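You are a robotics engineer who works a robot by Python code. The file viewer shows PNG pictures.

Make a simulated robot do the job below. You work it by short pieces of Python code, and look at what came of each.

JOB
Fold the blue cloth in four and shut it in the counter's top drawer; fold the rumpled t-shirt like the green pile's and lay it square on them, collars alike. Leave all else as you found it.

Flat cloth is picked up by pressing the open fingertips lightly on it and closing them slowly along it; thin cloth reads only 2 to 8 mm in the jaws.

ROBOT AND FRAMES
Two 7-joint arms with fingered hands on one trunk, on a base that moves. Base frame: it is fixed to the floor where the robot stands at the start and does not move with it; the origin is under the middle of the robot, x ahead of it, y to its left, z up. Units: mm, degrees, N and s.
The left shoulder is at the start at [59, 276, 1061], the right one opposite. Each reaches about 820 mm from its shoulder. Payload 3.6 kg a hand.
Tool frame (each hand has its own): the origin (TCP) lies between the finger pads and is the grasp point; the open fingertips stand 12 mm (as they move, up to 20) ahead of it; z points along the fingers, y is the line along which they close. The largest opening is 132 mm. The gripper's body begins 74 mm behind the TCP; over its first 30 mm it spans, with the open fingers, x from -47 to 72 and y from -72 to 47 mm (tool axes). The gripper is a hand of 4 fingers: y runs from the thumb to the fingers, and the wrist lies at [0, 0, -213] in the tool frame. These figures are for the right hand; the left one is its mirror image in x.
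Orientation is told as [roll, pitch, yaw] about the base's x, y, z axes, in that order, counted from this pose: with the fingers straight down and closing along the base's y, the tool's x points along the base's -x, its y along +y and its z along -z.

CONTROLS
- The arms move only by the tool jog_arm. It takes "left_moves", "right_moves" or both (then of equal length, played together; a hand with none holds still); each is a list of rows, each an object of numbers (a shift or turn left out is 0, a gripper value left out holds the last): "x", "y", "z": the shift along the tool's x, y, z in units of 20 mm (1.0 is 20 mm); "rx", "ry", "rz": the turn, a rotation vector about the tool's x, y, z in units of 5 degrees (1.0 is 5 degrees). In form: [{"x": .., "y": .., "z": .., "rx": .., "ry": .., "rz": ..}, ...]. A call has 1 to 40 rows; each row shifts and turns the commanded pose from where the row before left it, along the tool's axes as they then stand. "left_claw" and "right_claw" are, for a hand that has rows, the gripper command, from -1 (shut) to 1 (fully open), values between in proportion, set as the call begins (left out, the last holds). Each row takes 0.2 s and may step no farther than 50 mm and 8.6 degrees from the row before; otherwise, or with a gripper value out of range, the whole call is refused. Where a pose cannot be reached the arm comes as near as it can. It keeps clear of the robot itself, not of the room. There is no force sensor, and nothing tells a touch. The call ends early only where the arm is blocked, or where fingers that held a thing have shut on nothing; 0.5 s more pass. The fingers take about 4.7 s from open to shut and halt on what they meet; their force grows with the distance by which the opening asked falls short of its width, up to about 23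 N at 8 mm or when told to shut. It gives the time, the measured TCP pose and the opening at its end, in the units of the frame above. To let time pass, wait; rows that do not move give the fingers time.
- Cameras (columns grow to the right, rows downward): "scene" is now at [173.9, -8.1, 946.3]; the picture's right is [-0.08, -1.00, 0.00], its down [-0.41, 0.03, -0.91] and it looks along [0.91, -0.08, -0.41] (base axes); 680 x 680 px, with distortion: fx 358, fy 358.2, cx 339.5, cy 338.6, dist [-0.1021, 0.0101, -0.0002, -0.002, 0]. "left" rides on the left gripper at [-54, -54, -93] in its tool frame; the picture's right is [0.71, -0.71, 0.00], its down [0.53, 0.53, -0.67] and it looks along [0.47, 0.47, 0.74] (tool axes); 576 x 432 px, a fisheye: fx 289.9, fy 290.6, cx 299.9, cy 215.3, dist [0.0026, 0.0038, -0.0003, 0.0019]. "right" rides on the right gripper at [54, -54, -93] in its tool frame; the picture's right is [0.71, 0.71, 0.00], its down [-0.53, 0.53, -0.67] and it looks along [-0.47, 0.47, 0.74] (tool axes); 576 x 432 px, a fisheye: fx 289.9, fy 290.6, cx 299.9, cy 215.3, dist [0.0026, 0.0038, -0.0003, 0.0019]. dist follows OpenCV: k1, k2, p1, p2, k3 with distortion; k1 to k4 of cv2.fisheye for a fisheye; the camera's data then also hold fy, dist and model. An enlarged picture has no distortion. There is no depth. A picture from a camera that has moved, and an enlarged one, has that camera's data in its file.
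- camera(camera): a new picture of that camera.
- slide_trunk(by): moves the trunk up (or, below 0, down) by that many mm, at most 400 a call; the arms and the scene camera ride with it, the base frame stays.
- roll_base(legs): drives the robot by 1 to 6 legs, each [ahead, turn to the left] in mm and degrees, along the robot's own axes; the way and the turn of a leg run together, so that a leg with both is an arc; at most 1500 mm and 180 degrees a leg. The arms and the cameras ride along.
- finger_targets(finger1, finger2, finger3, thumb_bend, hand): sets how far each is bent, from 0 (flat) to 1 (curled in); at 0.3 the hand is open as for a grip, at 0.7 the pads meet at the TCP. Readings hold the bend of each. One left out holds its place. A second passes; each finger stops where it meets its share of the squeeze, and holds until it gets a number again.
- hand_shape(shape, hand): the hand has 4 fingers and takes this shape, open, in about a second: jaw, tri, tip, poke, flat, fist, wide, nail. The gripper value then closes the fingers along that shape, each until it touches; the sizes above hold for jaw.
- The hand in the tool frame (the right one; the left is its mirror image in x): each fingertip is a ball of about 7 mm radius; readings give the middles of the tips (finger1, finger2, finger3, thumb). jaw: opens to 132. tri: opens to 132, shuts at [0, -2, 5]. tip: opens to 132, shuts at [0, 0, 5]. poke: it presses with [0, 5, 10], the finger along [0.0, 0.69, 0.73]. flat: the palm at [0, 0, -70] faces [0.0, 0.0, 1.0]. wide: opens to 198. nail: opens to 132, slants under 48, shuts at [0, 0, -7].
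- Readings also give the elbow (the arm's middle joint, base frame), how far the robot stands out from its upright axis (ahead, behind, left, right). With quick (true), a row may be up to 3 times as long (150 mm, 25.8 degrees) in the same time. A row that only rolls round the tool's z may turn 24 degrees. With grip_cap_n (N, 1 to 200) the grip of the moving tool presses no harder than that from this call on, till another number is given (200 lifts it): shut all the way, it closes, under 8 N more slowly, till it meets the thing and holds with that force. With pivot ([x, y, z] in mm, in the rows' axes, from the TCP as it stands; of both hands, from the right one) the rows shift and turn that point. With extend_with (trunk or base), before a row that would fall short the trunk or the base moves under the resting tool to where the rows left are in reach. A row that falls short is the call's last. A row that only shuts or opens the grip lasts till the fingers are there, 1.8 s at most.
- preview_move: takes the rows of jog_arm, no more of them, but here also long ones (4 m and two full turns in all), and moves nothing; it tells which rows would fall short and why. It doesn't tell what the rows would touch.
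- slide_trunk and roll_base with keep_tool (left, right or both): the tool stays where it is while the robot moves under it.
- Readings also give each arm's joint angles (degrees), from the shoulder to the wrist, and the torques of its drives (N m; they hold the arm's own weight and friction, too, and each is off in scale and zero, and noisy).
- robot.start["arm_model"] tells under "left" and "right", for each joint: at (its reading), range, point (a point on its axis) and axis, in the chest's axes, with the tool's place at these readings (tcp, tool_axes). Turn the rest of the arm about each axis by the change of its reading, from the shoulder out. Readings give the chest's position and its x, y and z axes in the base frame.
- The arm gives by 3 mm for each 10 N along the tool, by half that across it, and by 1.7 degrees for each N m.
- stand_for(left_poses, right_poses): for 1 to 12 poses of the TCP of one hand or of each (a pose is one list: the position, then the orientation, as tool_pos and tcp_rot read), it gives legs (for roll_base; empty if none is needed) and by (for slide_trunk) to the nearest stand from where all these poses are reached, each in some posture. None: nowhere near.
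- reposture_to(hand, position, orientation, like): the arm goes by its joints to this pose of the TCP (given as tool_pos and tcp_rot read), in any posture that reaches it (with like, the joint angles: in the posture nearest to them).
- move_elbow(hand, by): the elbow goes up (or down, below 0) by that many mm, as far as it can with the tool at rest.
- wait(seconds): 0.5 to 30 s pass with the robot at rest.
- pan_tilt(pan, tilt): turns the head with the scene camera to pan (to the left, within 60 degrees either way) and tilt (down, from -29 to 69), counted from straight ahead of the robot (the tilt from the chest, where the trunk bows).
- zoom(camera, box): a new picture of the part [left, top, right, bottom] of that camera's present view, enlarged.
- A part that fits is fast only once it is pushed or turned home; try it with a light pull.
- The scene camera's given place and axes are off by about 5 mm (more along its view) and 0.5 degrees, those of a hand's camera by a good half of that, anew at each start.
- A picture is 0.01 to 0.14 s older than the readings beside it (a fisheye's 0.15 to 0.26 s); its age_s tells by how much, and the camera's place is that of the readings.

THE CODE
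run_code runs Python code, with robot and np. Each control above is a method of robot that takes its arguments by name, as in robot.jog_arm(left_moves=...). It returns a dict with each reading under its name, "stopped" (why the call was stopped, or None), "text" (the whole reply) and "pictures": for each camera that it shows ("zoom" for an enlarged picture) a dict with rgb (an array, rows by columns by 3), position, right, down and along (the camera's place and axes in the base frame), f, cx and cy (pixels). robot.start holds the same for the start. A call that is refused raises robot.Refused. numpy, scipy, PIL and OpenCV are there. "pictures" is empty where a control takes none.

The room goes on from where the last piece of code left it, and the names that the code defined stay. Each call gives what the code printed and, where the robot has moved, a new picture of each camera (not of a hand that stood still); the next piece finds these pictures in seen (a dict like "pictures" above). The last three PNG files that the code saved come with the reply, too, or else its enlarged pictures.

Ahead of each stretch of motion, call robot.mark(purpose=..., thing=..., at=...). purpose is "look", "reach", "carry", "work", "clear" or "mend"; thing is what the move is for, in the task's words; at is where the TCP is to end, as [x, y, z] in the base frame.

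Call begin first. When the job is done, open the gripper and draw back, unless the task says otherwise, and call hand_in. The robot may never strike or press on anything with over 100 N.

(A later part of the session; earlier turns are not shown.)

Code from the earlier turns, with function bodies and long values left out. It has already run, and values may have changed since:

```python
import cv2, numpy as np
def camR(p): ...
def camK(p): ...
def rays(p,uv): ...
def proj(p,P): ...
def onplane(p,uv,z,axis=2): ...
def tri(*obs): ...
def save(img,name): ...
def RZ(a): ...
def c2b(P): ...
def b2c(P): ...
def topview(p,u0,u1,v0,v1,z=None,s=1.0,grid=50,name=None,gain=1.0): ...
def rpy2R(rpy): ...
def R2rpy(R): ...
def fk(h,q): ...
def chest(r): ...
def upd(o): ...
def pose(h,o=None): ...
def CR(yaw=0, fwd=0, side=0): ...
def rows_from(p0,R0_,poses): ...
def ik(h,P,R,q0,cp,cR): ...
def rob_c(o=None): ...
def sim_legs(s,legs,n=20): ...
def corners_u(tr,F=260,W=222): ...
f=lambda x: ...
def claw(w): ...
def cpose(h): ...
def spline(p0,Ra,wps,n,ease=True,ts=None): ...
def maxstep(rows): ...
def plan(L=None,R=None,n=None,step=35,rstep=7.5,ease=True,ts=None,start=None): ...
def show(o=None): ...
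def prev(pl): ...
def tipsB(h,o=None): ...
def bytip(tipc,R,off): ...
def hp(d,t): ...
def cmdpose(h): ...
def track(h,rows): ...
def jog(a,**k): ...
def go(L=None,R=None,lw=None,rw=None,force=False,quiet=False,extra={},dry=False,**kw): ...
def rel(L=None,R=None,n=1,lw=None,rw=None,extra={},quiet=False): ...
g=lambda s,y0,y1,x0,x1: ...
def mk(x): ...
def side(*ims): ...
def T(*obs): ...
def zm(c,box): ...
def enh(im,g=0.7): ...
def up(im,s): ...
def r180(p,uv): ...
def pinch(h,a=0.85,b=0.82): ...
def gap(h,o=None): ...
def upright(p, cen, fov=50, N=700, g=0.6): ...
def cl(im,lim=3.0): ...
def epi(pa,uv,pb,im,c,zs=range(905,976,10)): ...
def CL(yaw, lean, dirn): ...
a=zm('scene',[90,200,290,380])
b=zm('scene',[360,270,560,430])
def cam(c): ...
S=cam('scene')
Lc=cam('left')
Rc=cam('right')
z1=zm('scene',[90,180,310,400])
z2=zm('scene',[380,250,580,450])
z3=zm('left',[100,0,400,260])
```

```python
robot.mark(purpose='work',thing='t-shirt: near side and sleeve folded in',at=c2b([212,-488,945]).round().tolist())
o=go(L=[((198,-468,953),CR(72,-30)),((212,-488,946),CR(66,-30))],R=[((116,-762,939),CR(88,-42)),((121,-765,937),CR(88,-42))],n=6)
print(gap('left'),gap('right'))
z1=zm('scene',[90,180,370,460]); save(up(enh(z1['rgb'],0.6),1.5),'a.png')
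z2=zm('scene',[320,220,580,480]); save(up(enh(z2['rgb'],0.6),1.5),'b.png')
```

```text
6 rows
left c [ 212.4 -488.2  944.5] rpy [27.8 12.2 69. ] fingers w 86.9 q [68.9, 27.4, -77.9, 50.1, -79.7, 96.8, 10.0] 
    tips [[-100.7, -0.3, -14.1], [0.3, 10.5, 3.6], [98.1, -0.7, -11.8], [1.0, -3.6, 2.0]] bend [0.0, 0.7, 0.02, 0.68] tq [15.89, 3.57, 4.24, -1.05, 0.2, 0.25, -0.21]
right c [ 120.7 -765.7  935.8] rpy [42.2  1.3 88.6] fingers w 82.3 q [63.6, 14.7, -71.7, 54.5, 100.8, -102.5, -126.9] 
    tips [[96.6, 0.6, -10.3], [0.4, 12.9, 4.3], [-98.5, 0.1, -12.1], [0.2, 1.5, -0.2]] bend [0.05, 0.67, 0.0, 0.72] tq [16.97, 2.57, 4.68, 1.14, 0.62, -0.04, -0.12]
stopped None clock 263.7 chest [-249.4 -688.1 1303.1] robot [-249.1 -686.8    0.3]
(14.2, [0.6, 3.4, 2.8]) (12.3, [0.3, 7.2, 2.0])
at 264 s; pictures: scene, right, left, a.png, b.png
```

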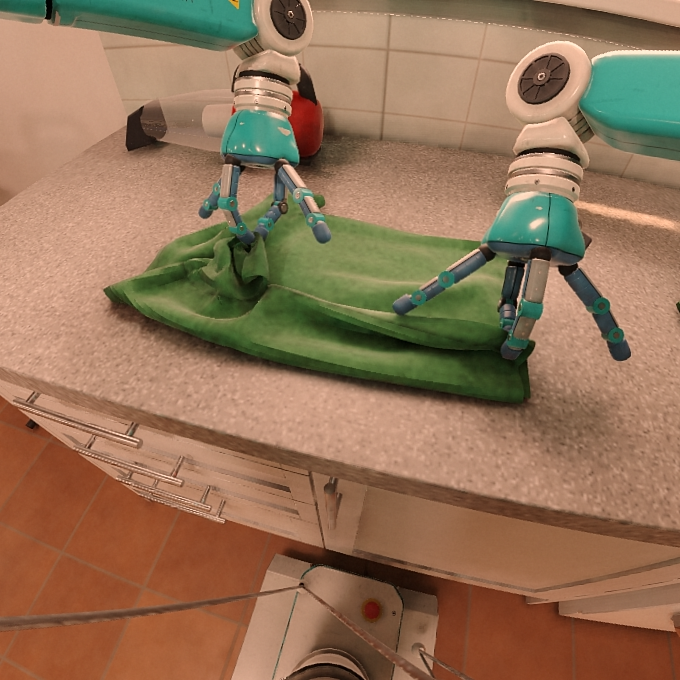

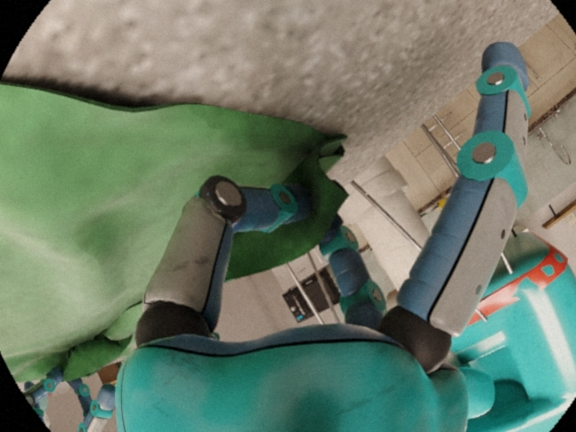

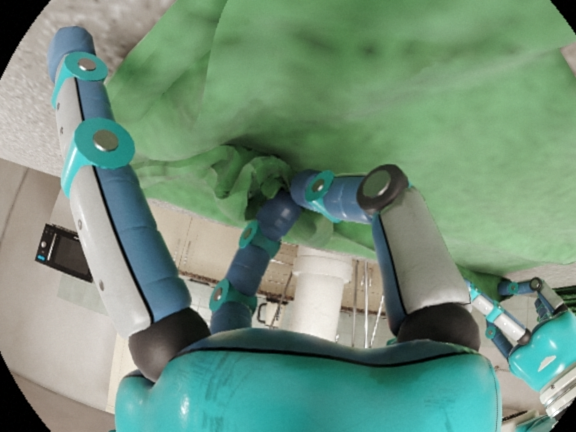

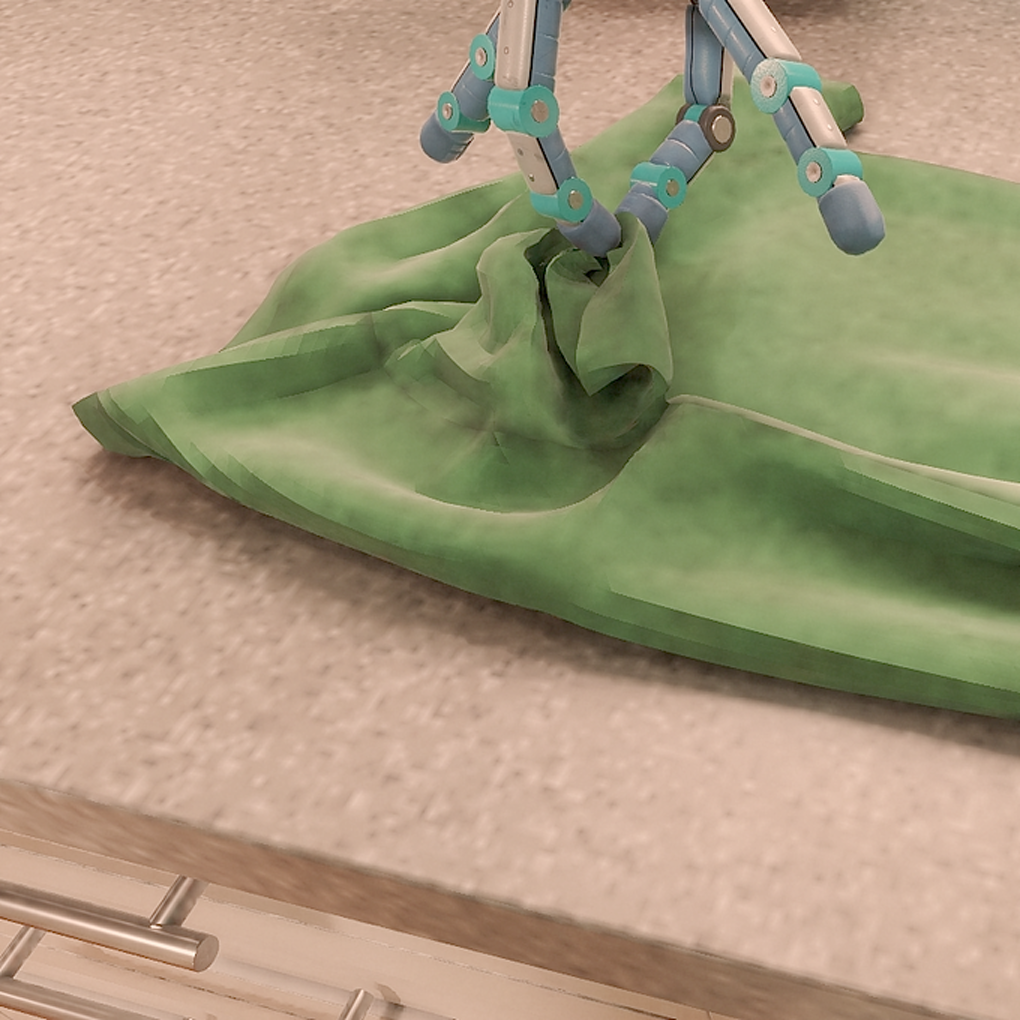

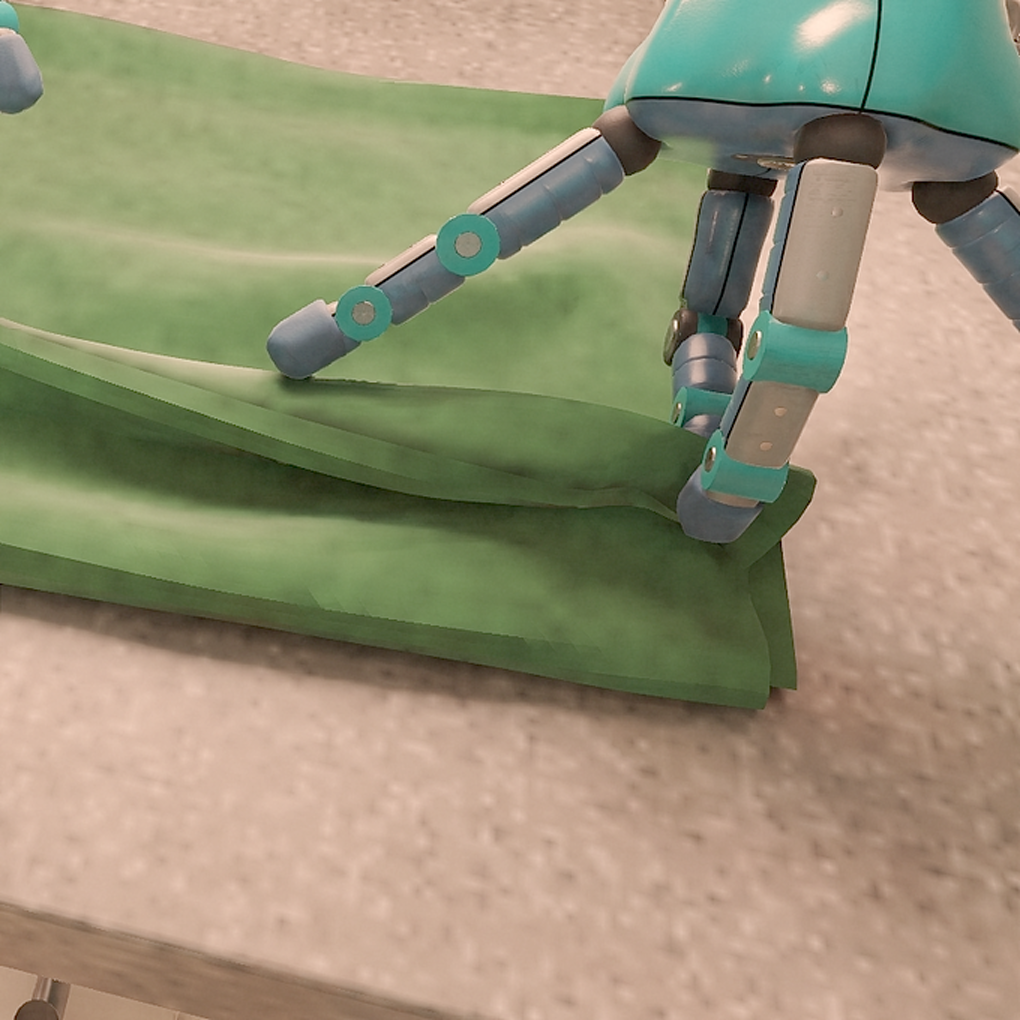

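```python
robot.mark(purpose='clear',thing='t-shirt: let go of the near flap',at=c2b([262,-505,985]).round().tolist())
rel(L=[0,0,0],R=[0,0,1],n=3,lw=30,rw=30,quiet=True)
print(gap('left'),gap('right'))
o=go(L=[((232,-496,942),CR(68,-18)),((262,-508,940),CR(72,-6)),((280,-505,985),CR(78,0))],
     R=[((142,-765,937),CR(88,-26)),((175,-765,934),CR(88,-12)),((205,-765,985),CR(88,-2))],n=11)
z1=zm('scene',[90,180,370,460]); save(up(enh(z1['rgb'],0.6),1.5),'a.png')
z2=zm('scene',[320,220,580,480]); save(up(enh(z2['rgb'],0.6),1.5),'b.png')
```

```text
(44.1, [0.3, -0.2, 5.2]) (44.4, [-0.7, -0.1, 5.6])
11 rows
left c [ 280.8 -505.2  984. ] rpy [ 0.   0.5 77.9] tip w 29.9 q [73.2, 37.5, -78.1, 73.6, -95.7, 77.2, 38.1] 
    tips [[-96.0, -0.3, -9.5], [-0.1, 21.8, 5.1], [95.9, -0.6, -8.4], [0.7, -22.3, 5.3]] bend [0.05, 0.61, 0.06, 0.61] tq [15.8, 4.58, 5.15, 0.29, 0.03, -0.04, -0.14]
right c [ 205.3 -765.5  983.3] rpy [ 2.2  0.2 88.1] tip w 31.1 q [70.8, 28.0, -73.6, 84.5, 77.6, -84.8, -108.6] 
    tips [[96.2, -0.3, -10.1], [-1.1, 22.1, 5.4], [-92.0, 1.0, -6.1], [-0.3, -22.3, 5.8]] bend [0.06, 0.61, 0.09, 0.6] tq [16.33, 2.41, 5.83, 0.58, 0.33, 0.22, -0.14]
stopped None clock 268.0 chest [-249.5 -688.1 1303.2] robot [-249.1 -686.8    0.3]
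at 268 s; pictures: scene, right, left, a.png, b.png
```

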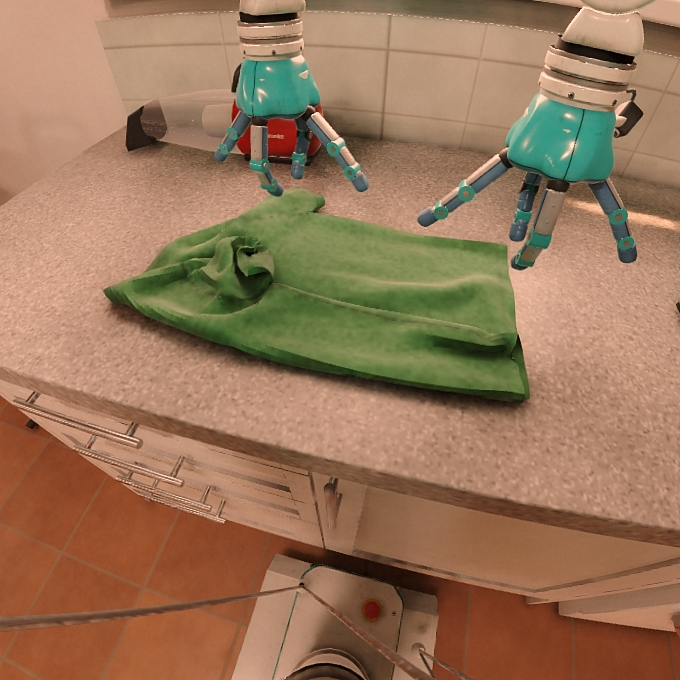

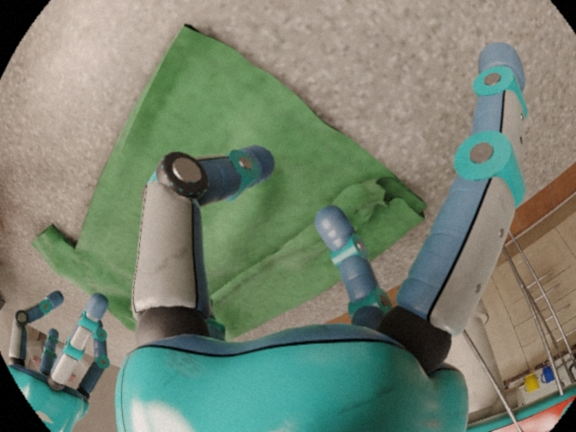

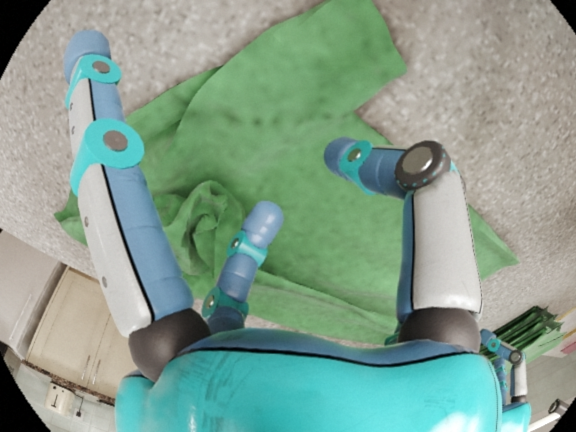

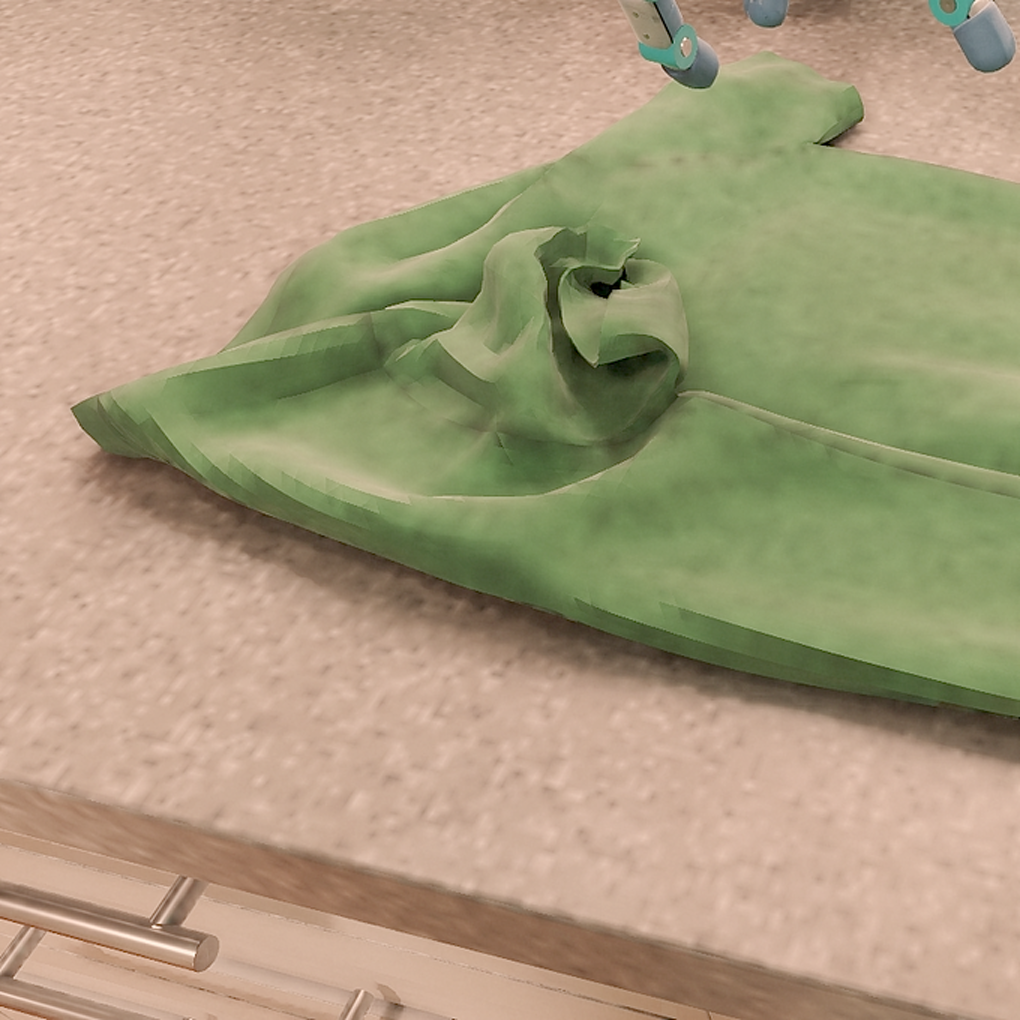

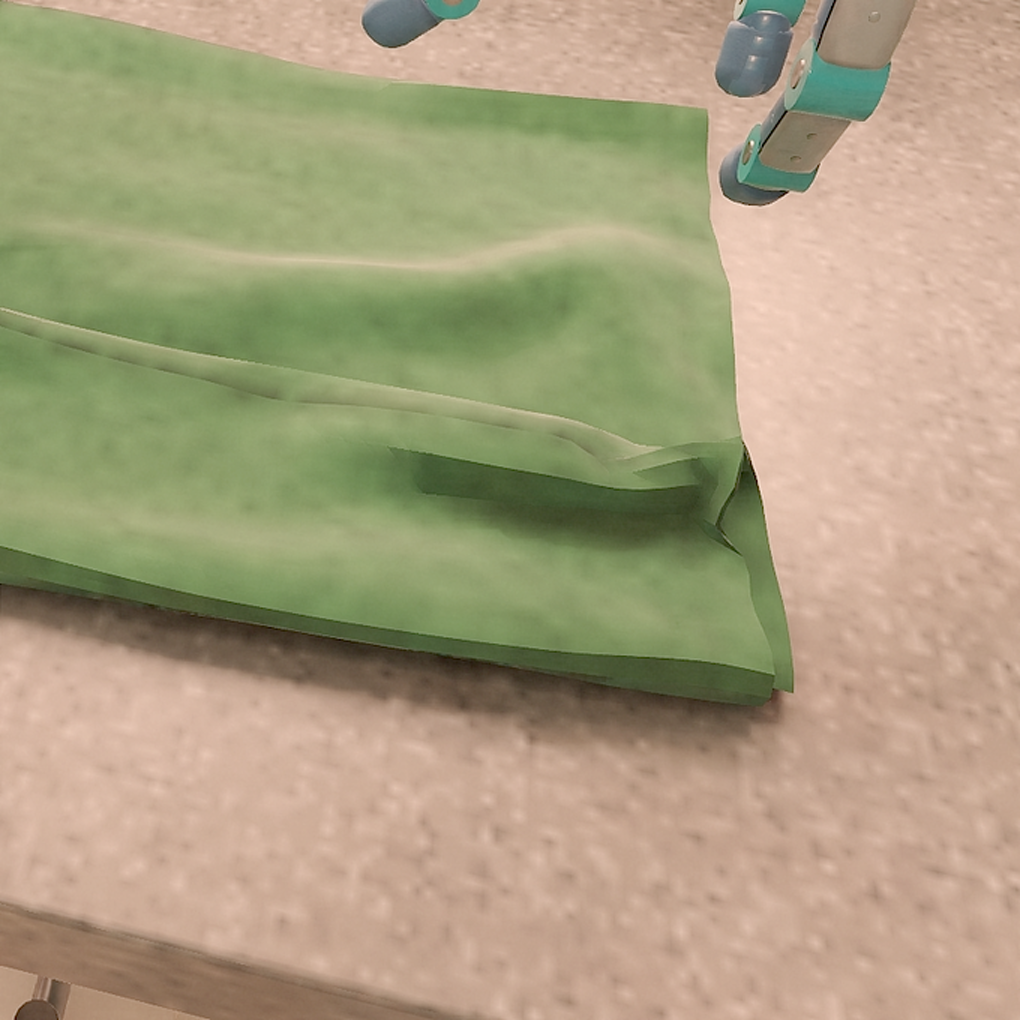

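```python
S=cam('scene'); Lc=cam('left'); Rc=cam('right')
z1=zm('scene',[185,210,305,330]); save(up(enh(z1['rgb'],0.6),1.5),'a.png')
z3=zm('left',[140,150,280,290]); 
im=z3['rgb'].astype(float); im=np.clip((im-im.mean((0,1)))*1.8+im.mean((0,1)),0,255).astype(np.uint8)
save(up(im,1.7),'b.png')
topview(S,-20,450,-900,-250,z=915,s=1.8,name='c.png',gain=1.3)
```

```text
at 268 s; pictures: a.png, b.png, c.png
```

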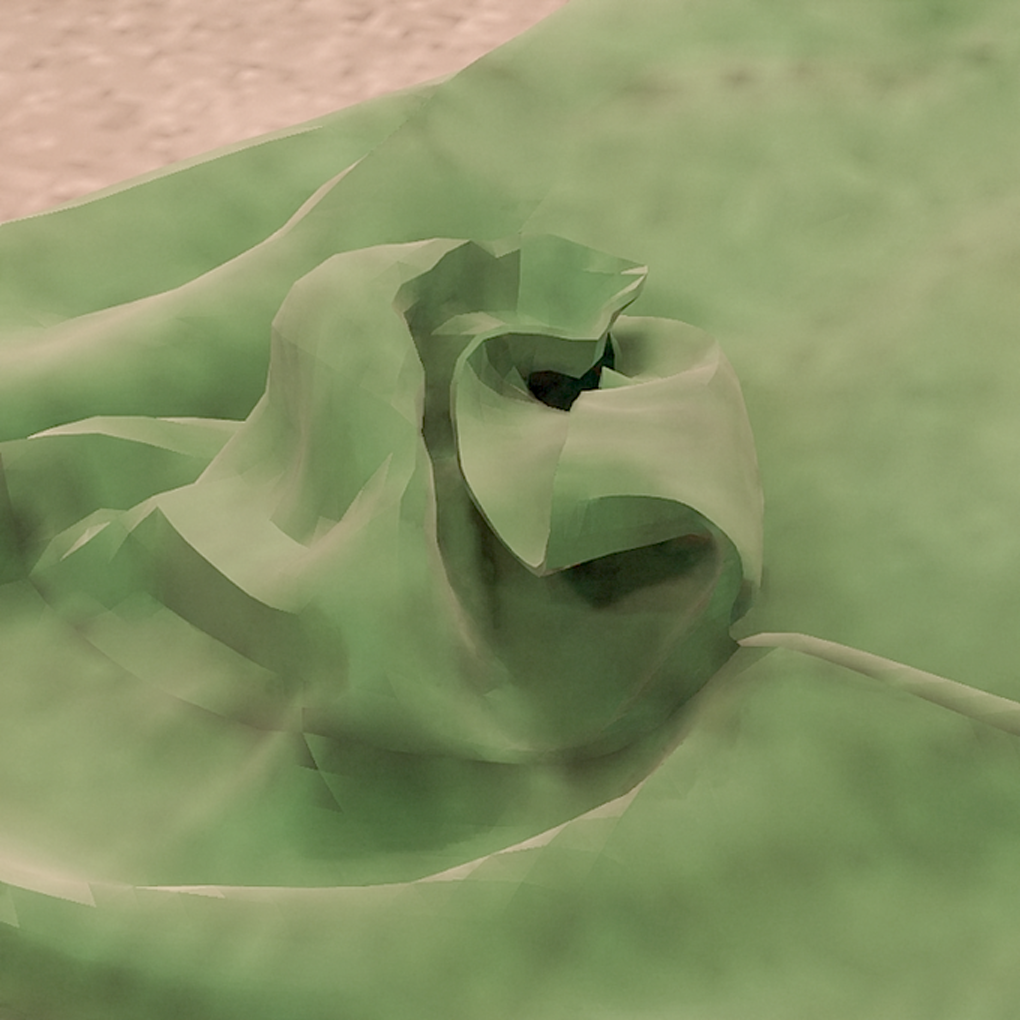

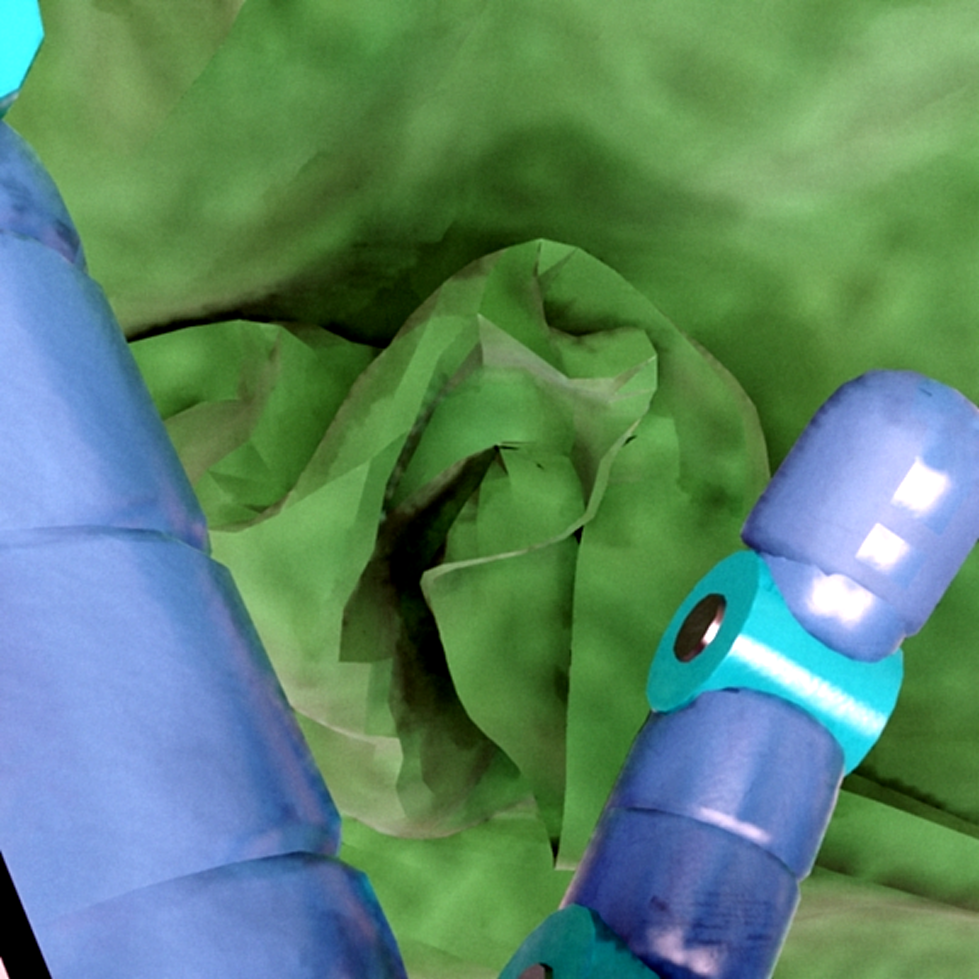

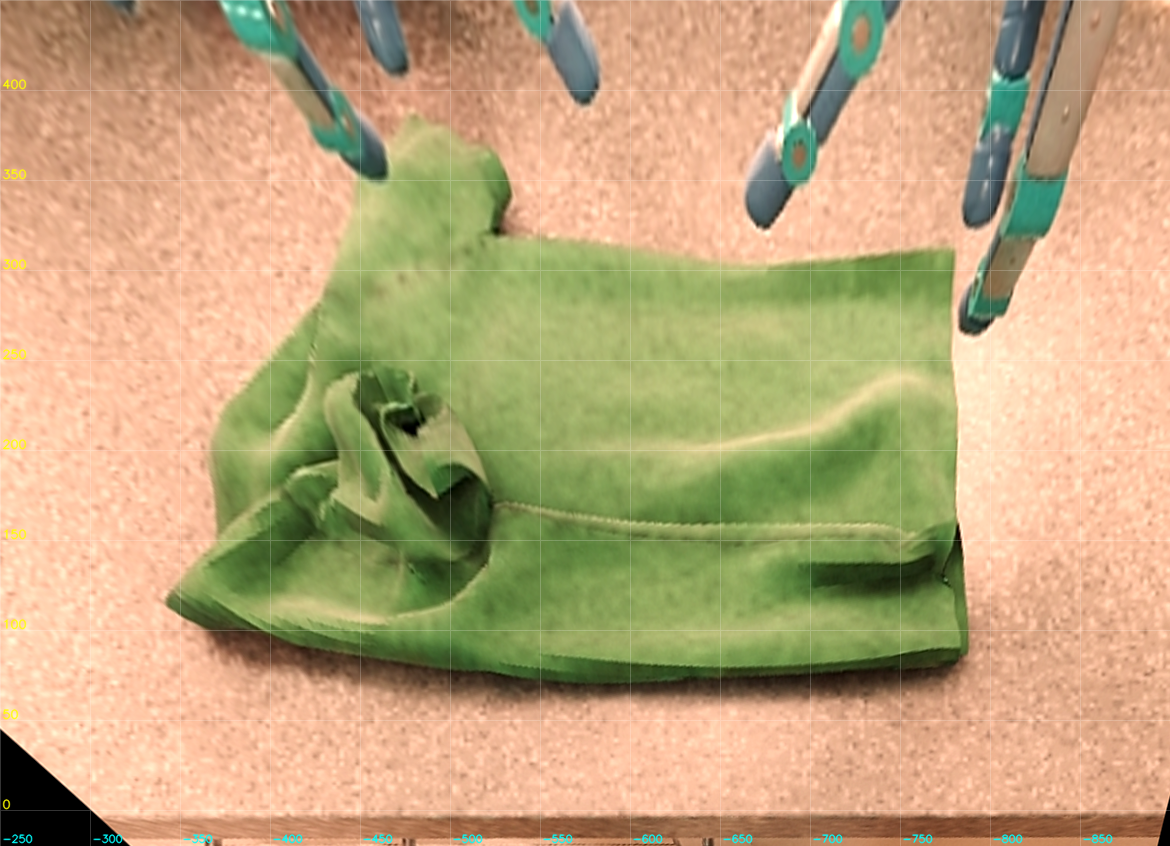

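```python
for a,b in [((541,572),(557,868)),((648,268),(657,357)),((435,333),(424,575)),((520,235),(480,316)),((160,507),(215,520))]:
    print(T((z1,(a[0]/1.5,a[1]/1.5)),(z3,(b[0]/1.7,b[1]/1.7))))
topview(Lc,100,450,-650,-300,z=915,s=2.5,name='a.png',gain=1.0)
topview(Rc,30,400,-850,-450,z=915,s=2.2,name='b.png',gain=1.0)
```

```text
(array([ 144., -511.,  942.]), [0.9, 0.9])
(array([ 221., -490.,  930.]), [1.5, 1.5])
(array([ 187., -478.,  941.]), [0.1, 0.1])
(array([ 220., -472.,  934.]), [1.5, 1.5])
(array([ 161., -452.,  926.]), [4.1, 4.1])
at 268 s; pictures: a.png, b.png
```

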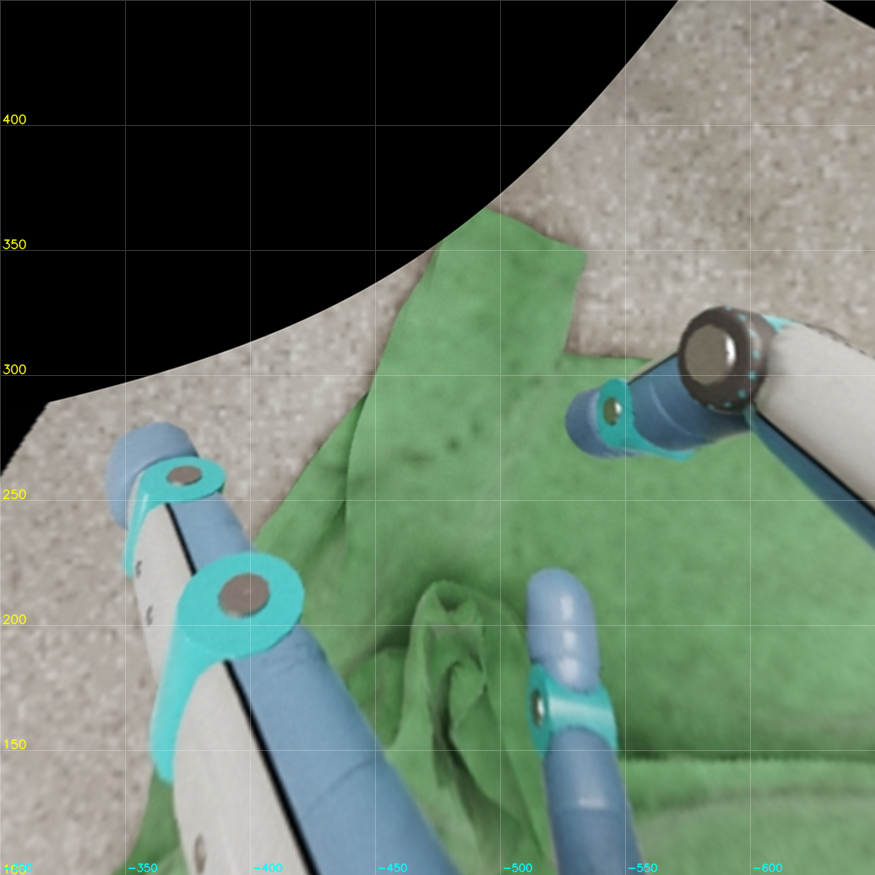

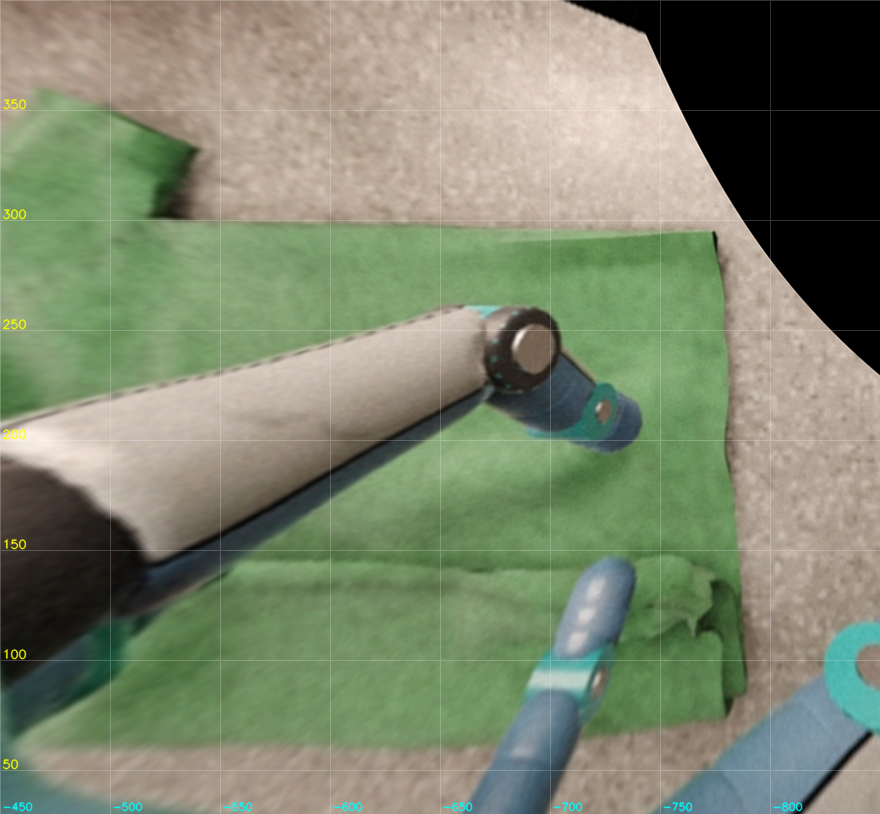

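```python
robot.mark(purpose='reach',thing="t-shirt: near sleeve's rolled-back corner",at=c2b([151,-510,944]).round().tolist())
o=go(L=[((200,-508,985),CR(52,0)),((155,-510,968),CR(30,0)),((151,-510,945),CR(25,0))],lw=28,n=10)
z1=zm('scene',[185,210,305,330]); save(up(enh(z1['rgb'],0.6),1.3),'a.png')
z3=zm('left',[200,110,400,310]); save(up(z3['rgb'],1.5),'b.png')
```

```text
10 rows
left c [ 151.5 -510.2  944. ] rpy [ 0.   0.1 25.2] tip w 28.1 q [67.7, 46.6, -85.1, 105.6, -105.9, 72.5, 9.7] 
    tips [[-96.0, -0.3, -9.5], [0.2, 20.6, 4.8], [95.9, -0.6, -8.4], [-0.3, -20.7, 5.3]] bend [0.05, 0.61, 0.06, 0.61] tq [12.41, 4.81, 5.06, 0.41, -0.08, -0.19, -0.15]
right c [ 205.2 -765.4  983.1] rpy [ 2.2  0.2 88.1] tip w 31.1 q [70.8, 27.9, -73.6, 84.4, 77.7, -84.8, -108.7] 
    tips [[96.2, -0.3, -10.1], [-1.1, 22.1, 5.4], [-92.0, 1.0, -6.1], [-0.3, -22.3, 5.8]] bend [0.06, 0.61, 0.09, 0.6] tq [16.68, 3.38, 5.97, 0.6, 0.26, 0.23, -0.1]
stopped None clock 270.2 chest [-249.5 -688.2 1303.2] robot [-249.1 -686.8    0.3]
at 270 s; pictures: scene, left, a.png, b.png
```

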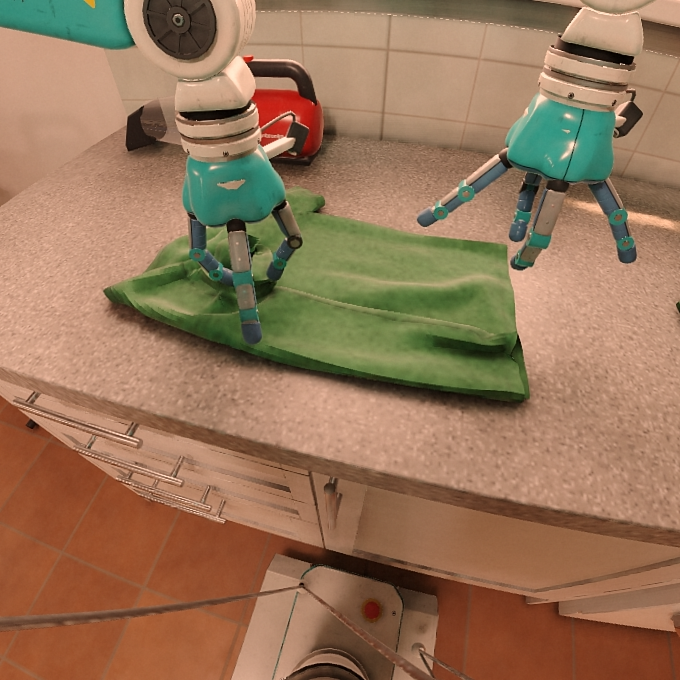

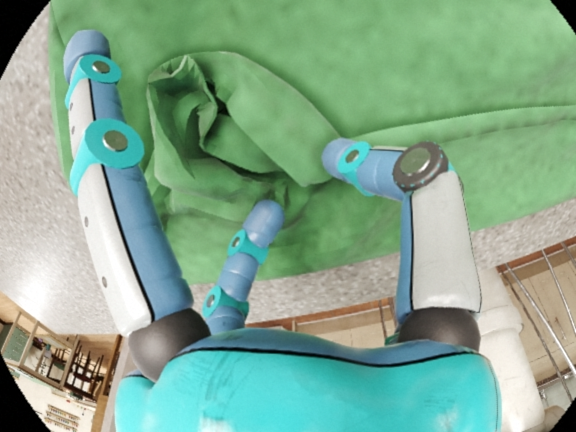

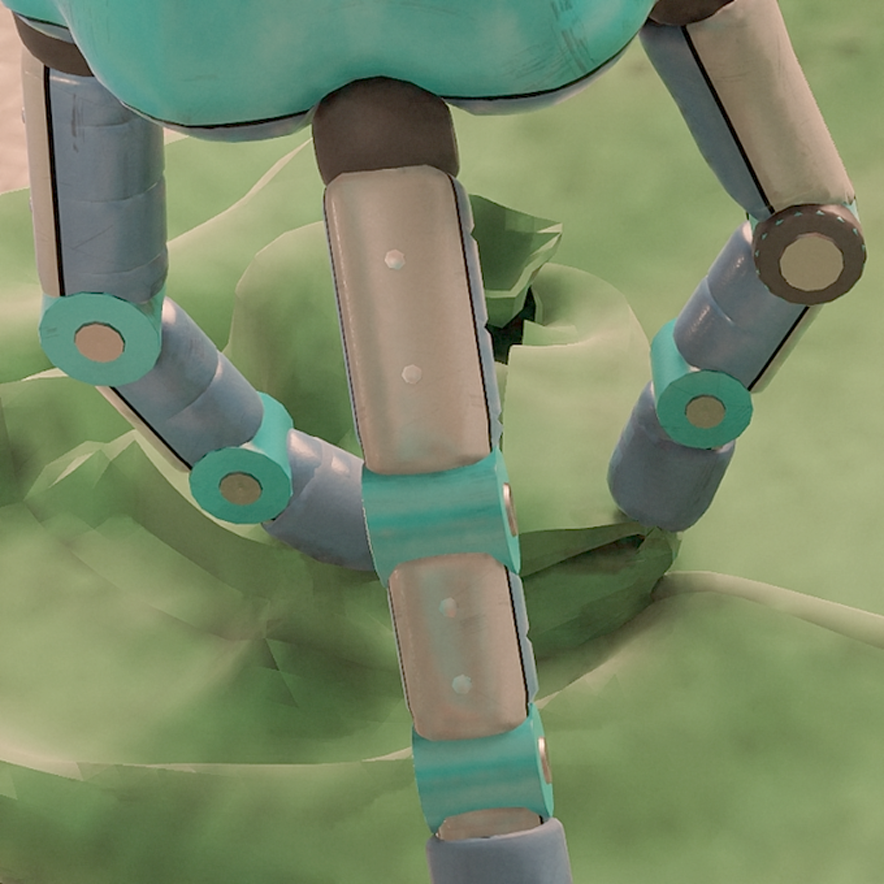

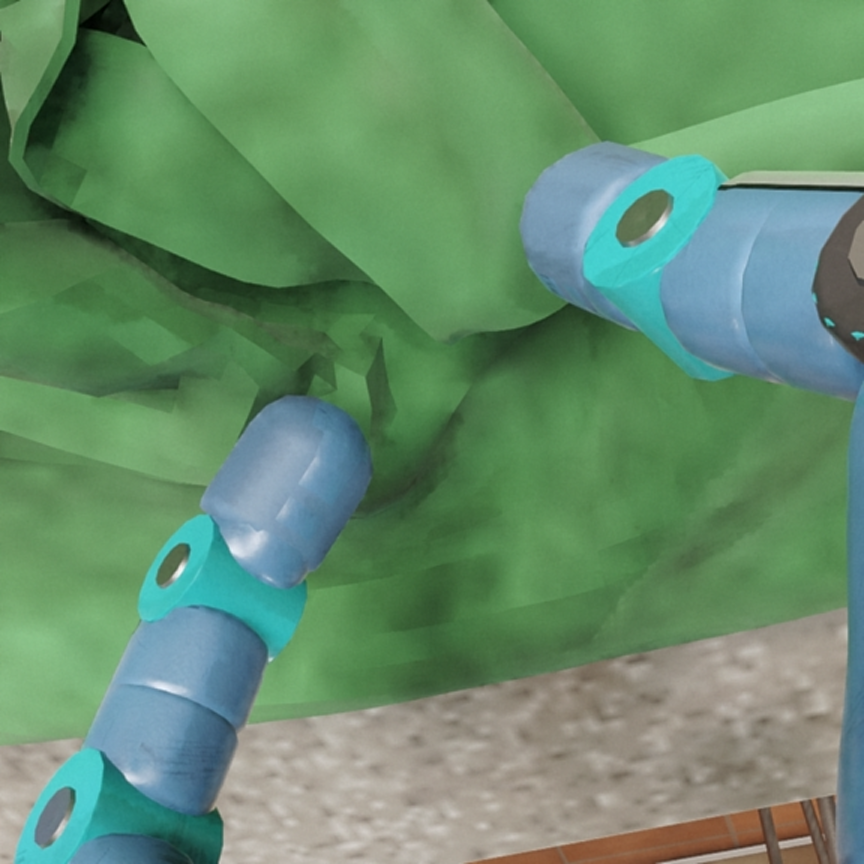

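```python
rel(L=[3,-1,-4],n=5,lw=6,quiet=True)
o=pinch('left'); print(gap('left')); show()
z3=zm('left',[200,110,400,310]); save(up(z3['rgb'],1.5),'b.png')
```

```text
(9.5, [-0.2, 2.0, 1.9])
left c [ 154.8 -510.8  940.3] rpy [ 0.   0.2 24.8] fingers w 81.7 q [67.6, 46.1, -85.2, 104.5, -105.9, 72.2, 8.7] 
    tips [[-96.5, -0.3, -10.1], [-0.6, 6.7, 1.7], [97.4, 0.0, -10.9], [0.2, -2.8, 2.1]] bend [0.06, 0.71, 0.01, 0.68] tq [12.71, 4.1, 5.21, 0.04, -0.01, -0.12, -0.14]
right c [ 205.2 -765.4  983.1] rpy [ 2.3  0.2 88.1] tip w 31.1 q [70.8, 27.9, -73.6, 84.4, 77.7, -84.8, -108.7] 
    tips [[96.2, -0.3, -10.1], [-1.1, 22.1, 5.4], [-92.0, 1.0, -6.1], [-0.3, -22.3, 5.8]] bend [0.06, 0.61, 0.09, 0.6] tq [16.17, 3.32, 5.89, 0.8, 0.25, 0.21, -0.16]
stopped None clock 272.6 chest [-249.5 -688.2 1303.2] robot [-249.1 -686.8    0.3]
at 273 s; pictures: scene, left, b.png
```

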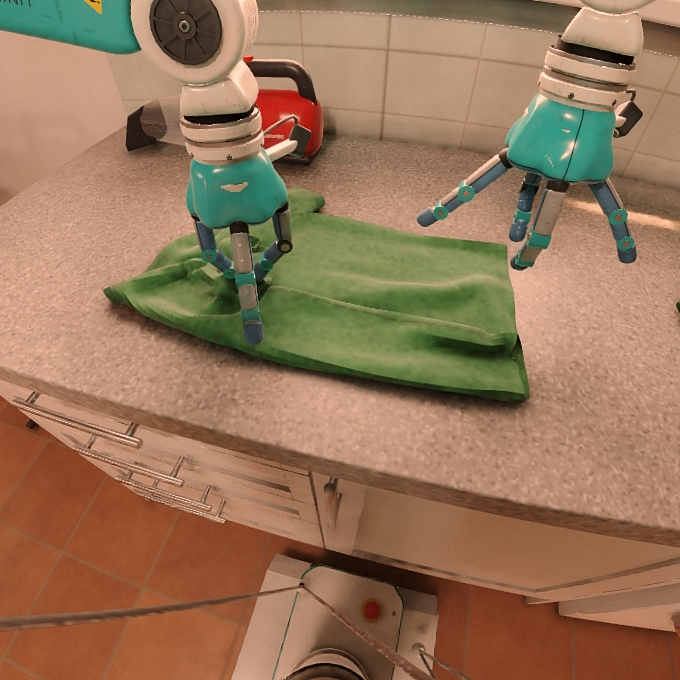

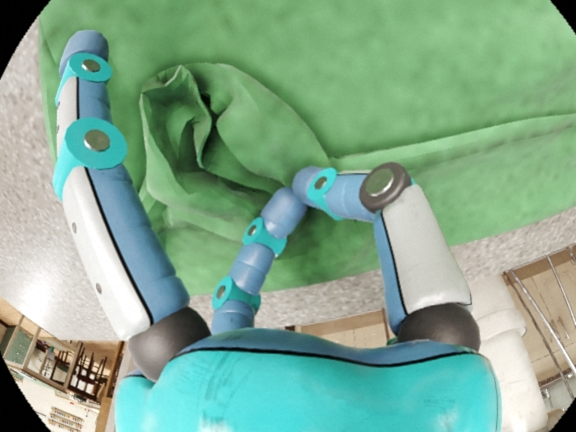

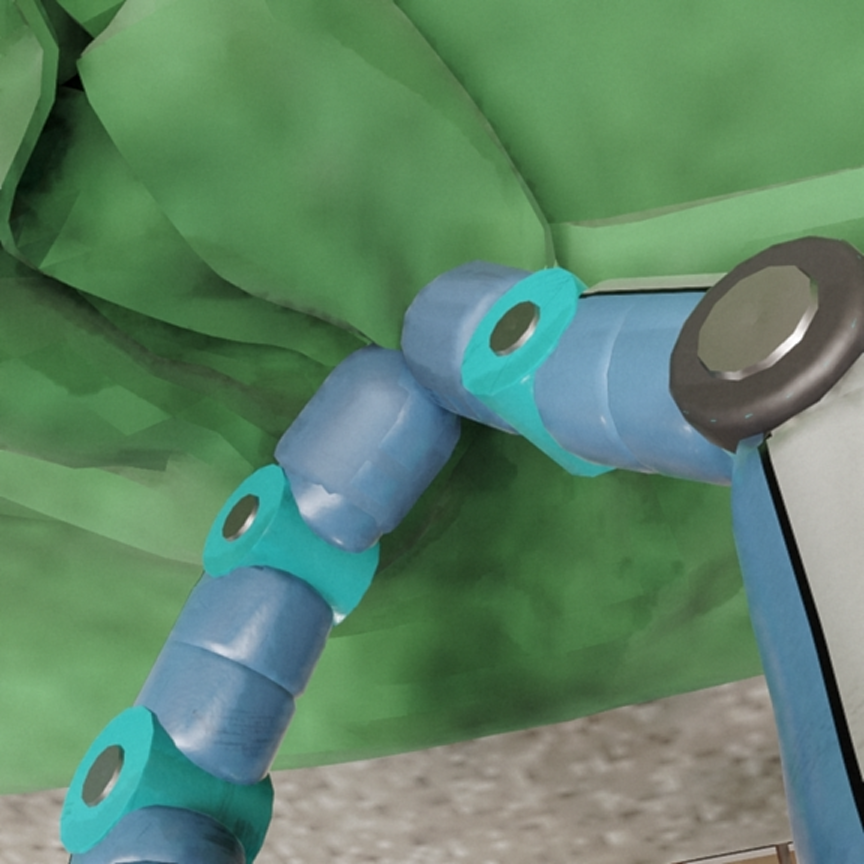

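```python
robot.mark(purpose='mend',thing="t-shirt: unroll the near sleeve",at=c2b([180,-516,937]).round().tolist())
o=go(L=[((162,-511,952),CR(25,0)),((177,-515,952),CR(25,0)),((178,-516,937),CR(25,0))],lw=50,n=10)
z3=zm('left',[120,30,420,330]); save(up(z3['rgb'],1.5),'b.png')
z1=zm('scene',[185,210,305,330]); save(up(enh(z1['rgb'],0.6),1.3),'a.png')
```

```text
10 rows
left c [ 179.  -515.5  936.1] rpy [ 0.   0.2 24.8] tip w 51.1 q [68.9, 43.4, -85.8, 97.8, -103.6, 71.1, 4.8] 
    tips [[-94.8, 0.1, -8.7], [-0.1, 31.7, 4.9], [97.0, -0.3, -9.3], [0.0, -31.9, 5.2]] bend [0.07, 0.55, 0.04, 0.54] tq [12.95, 3.83, 4.96, -0.11, -0.1, -0.21, -0.1]
right c [ 205.2 -765.5  983.1] rpy [ 2.2  0.2 88.1] tip w 31.1 q [70.8, 27.9, -73.6, 84.4, 77.7, -84.8, -108.7] 
    tips [[96.2, -0.3, -10.1], [-1.1, 22.1, 5.4], [-92.0, 1.0, -6.1], [-0.3, -22.3, 5.8]] bend [0.06, 0.61, 0.09, 0.6] tq [16.11, 3.15, 5.6, 0.82, 0.3, 0.2, -0.16]
stopped None clock 275.2 chest [-249.5 -688.2 1303.1] robot [-249.1 -686.8    0.3]
at 275 s; pictures: scene, left, b.png, a.png
```

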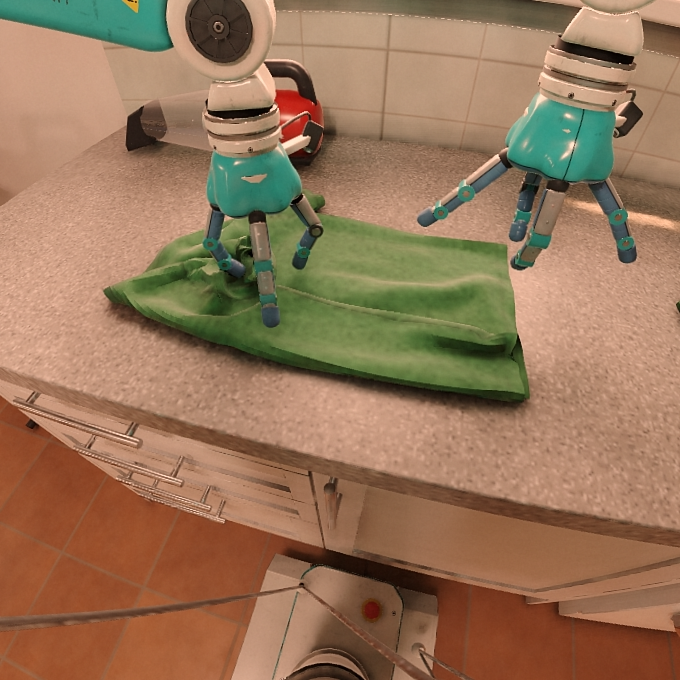

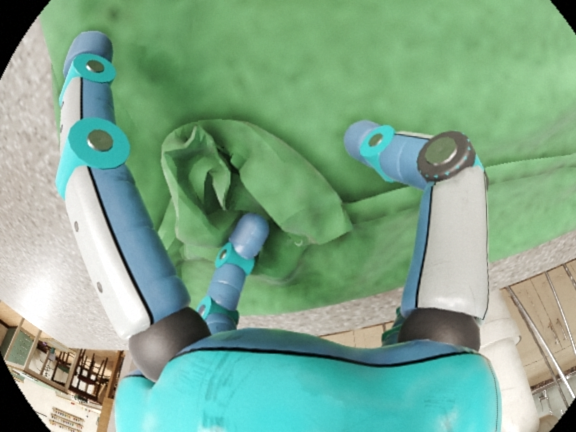

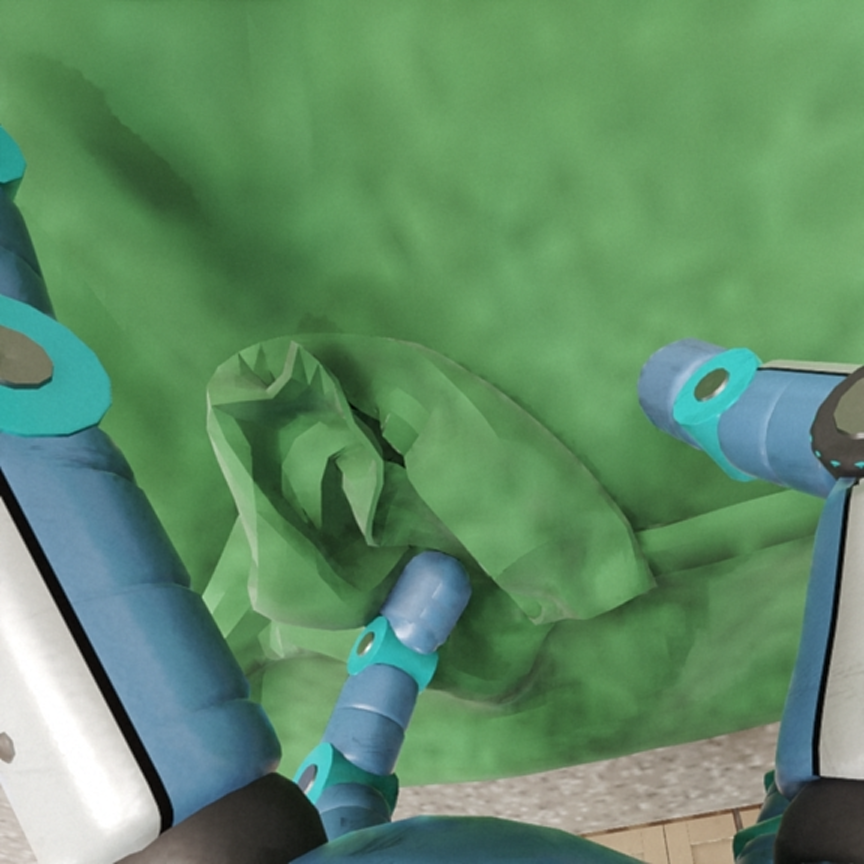

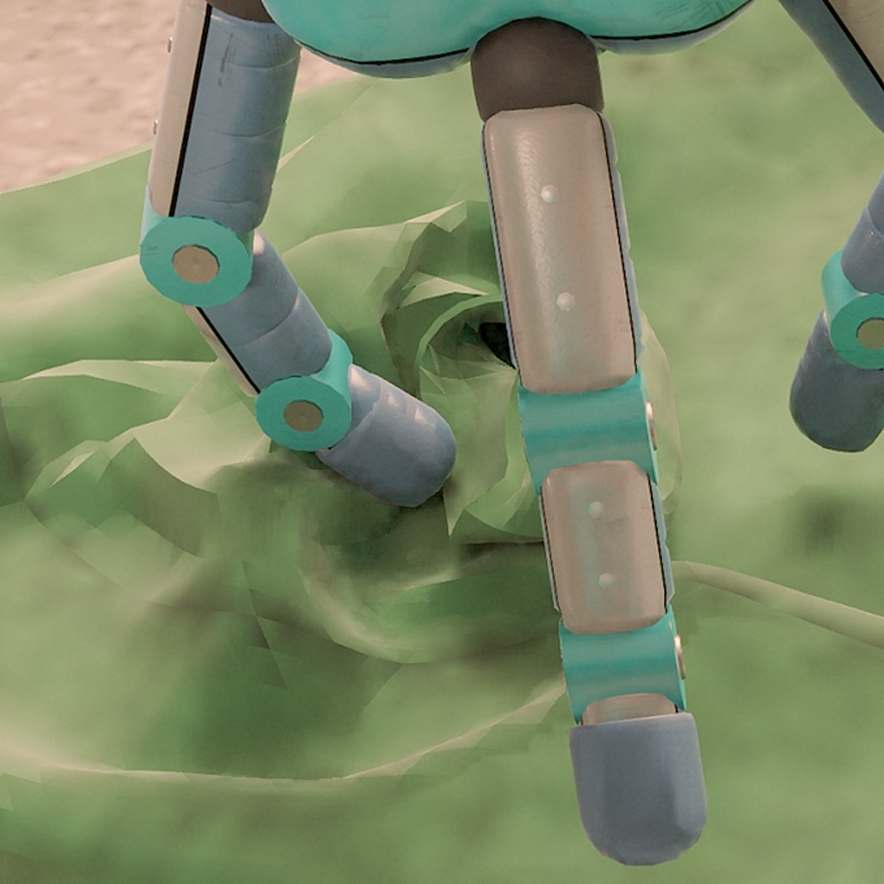

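```python
robot.mark(purpose='work',thing="t-shirt: smooth the near sleeve out",at=c2b([215,-580,965]).round().tolist())
o=go(L=[((181,-523,933),CR(25,0)),((195,-552,932),CR(28,0)),((208,-577,933),CR(32,0)),((218,-582,965),CR(38,0))],n=10)
z3=zm('left',[60,60,360,360]); save(up(z3['rgb'],1.5),'b.png')
z1=zm('scene',[170,190,330,350]); save(up(enh(z1['rgb'],0.6),1.4),'a.png')
```

```text
10 rows
left c [ 218.6 -582.   964.7] rpy [-0.1  0.6 38.1] tip w 51.1 q [73.6, 31.9, -81.8, 84.3, -99.3, 75.9, 15.2] 
    tips [[-94.8, 0.1, -8.7], [-0.1, 31.7, 4.9], [97.0, -0.3, -9.3], [0.0, -31.9, 5.2]] bend [0.07, 0.55, 0.04, 0.54] tq [14.79, 4.03, 5.59, -0.23, 0.05, -0.12, -0.09]
right c [ 205.2 -765.4  983.1] rpy [ 2.3  0.2 88.1] tip w 31.1 q [70.8, 27.9, -73.6, 84.4, 77.7, -84.8, -108.7] 
    tips [[96.2, -0.3, -10.1], [-1.1, 22.1, 5.4], [-92.0, 1.0, -6.1], [-0.3, -22.3, 5.8]] bend [0.06, 0.61, 0.09, 0.6] tq [16.63, 2.76, 6.45, 1.08, 0.21, 0.24, -0.09]
stopped None clock 277.7 chest [-249.5 -688.1 1303.1] robot [-249.1 -686.8    0.3]
at 278 s; pictures: scene, left, b.png, a.png
```

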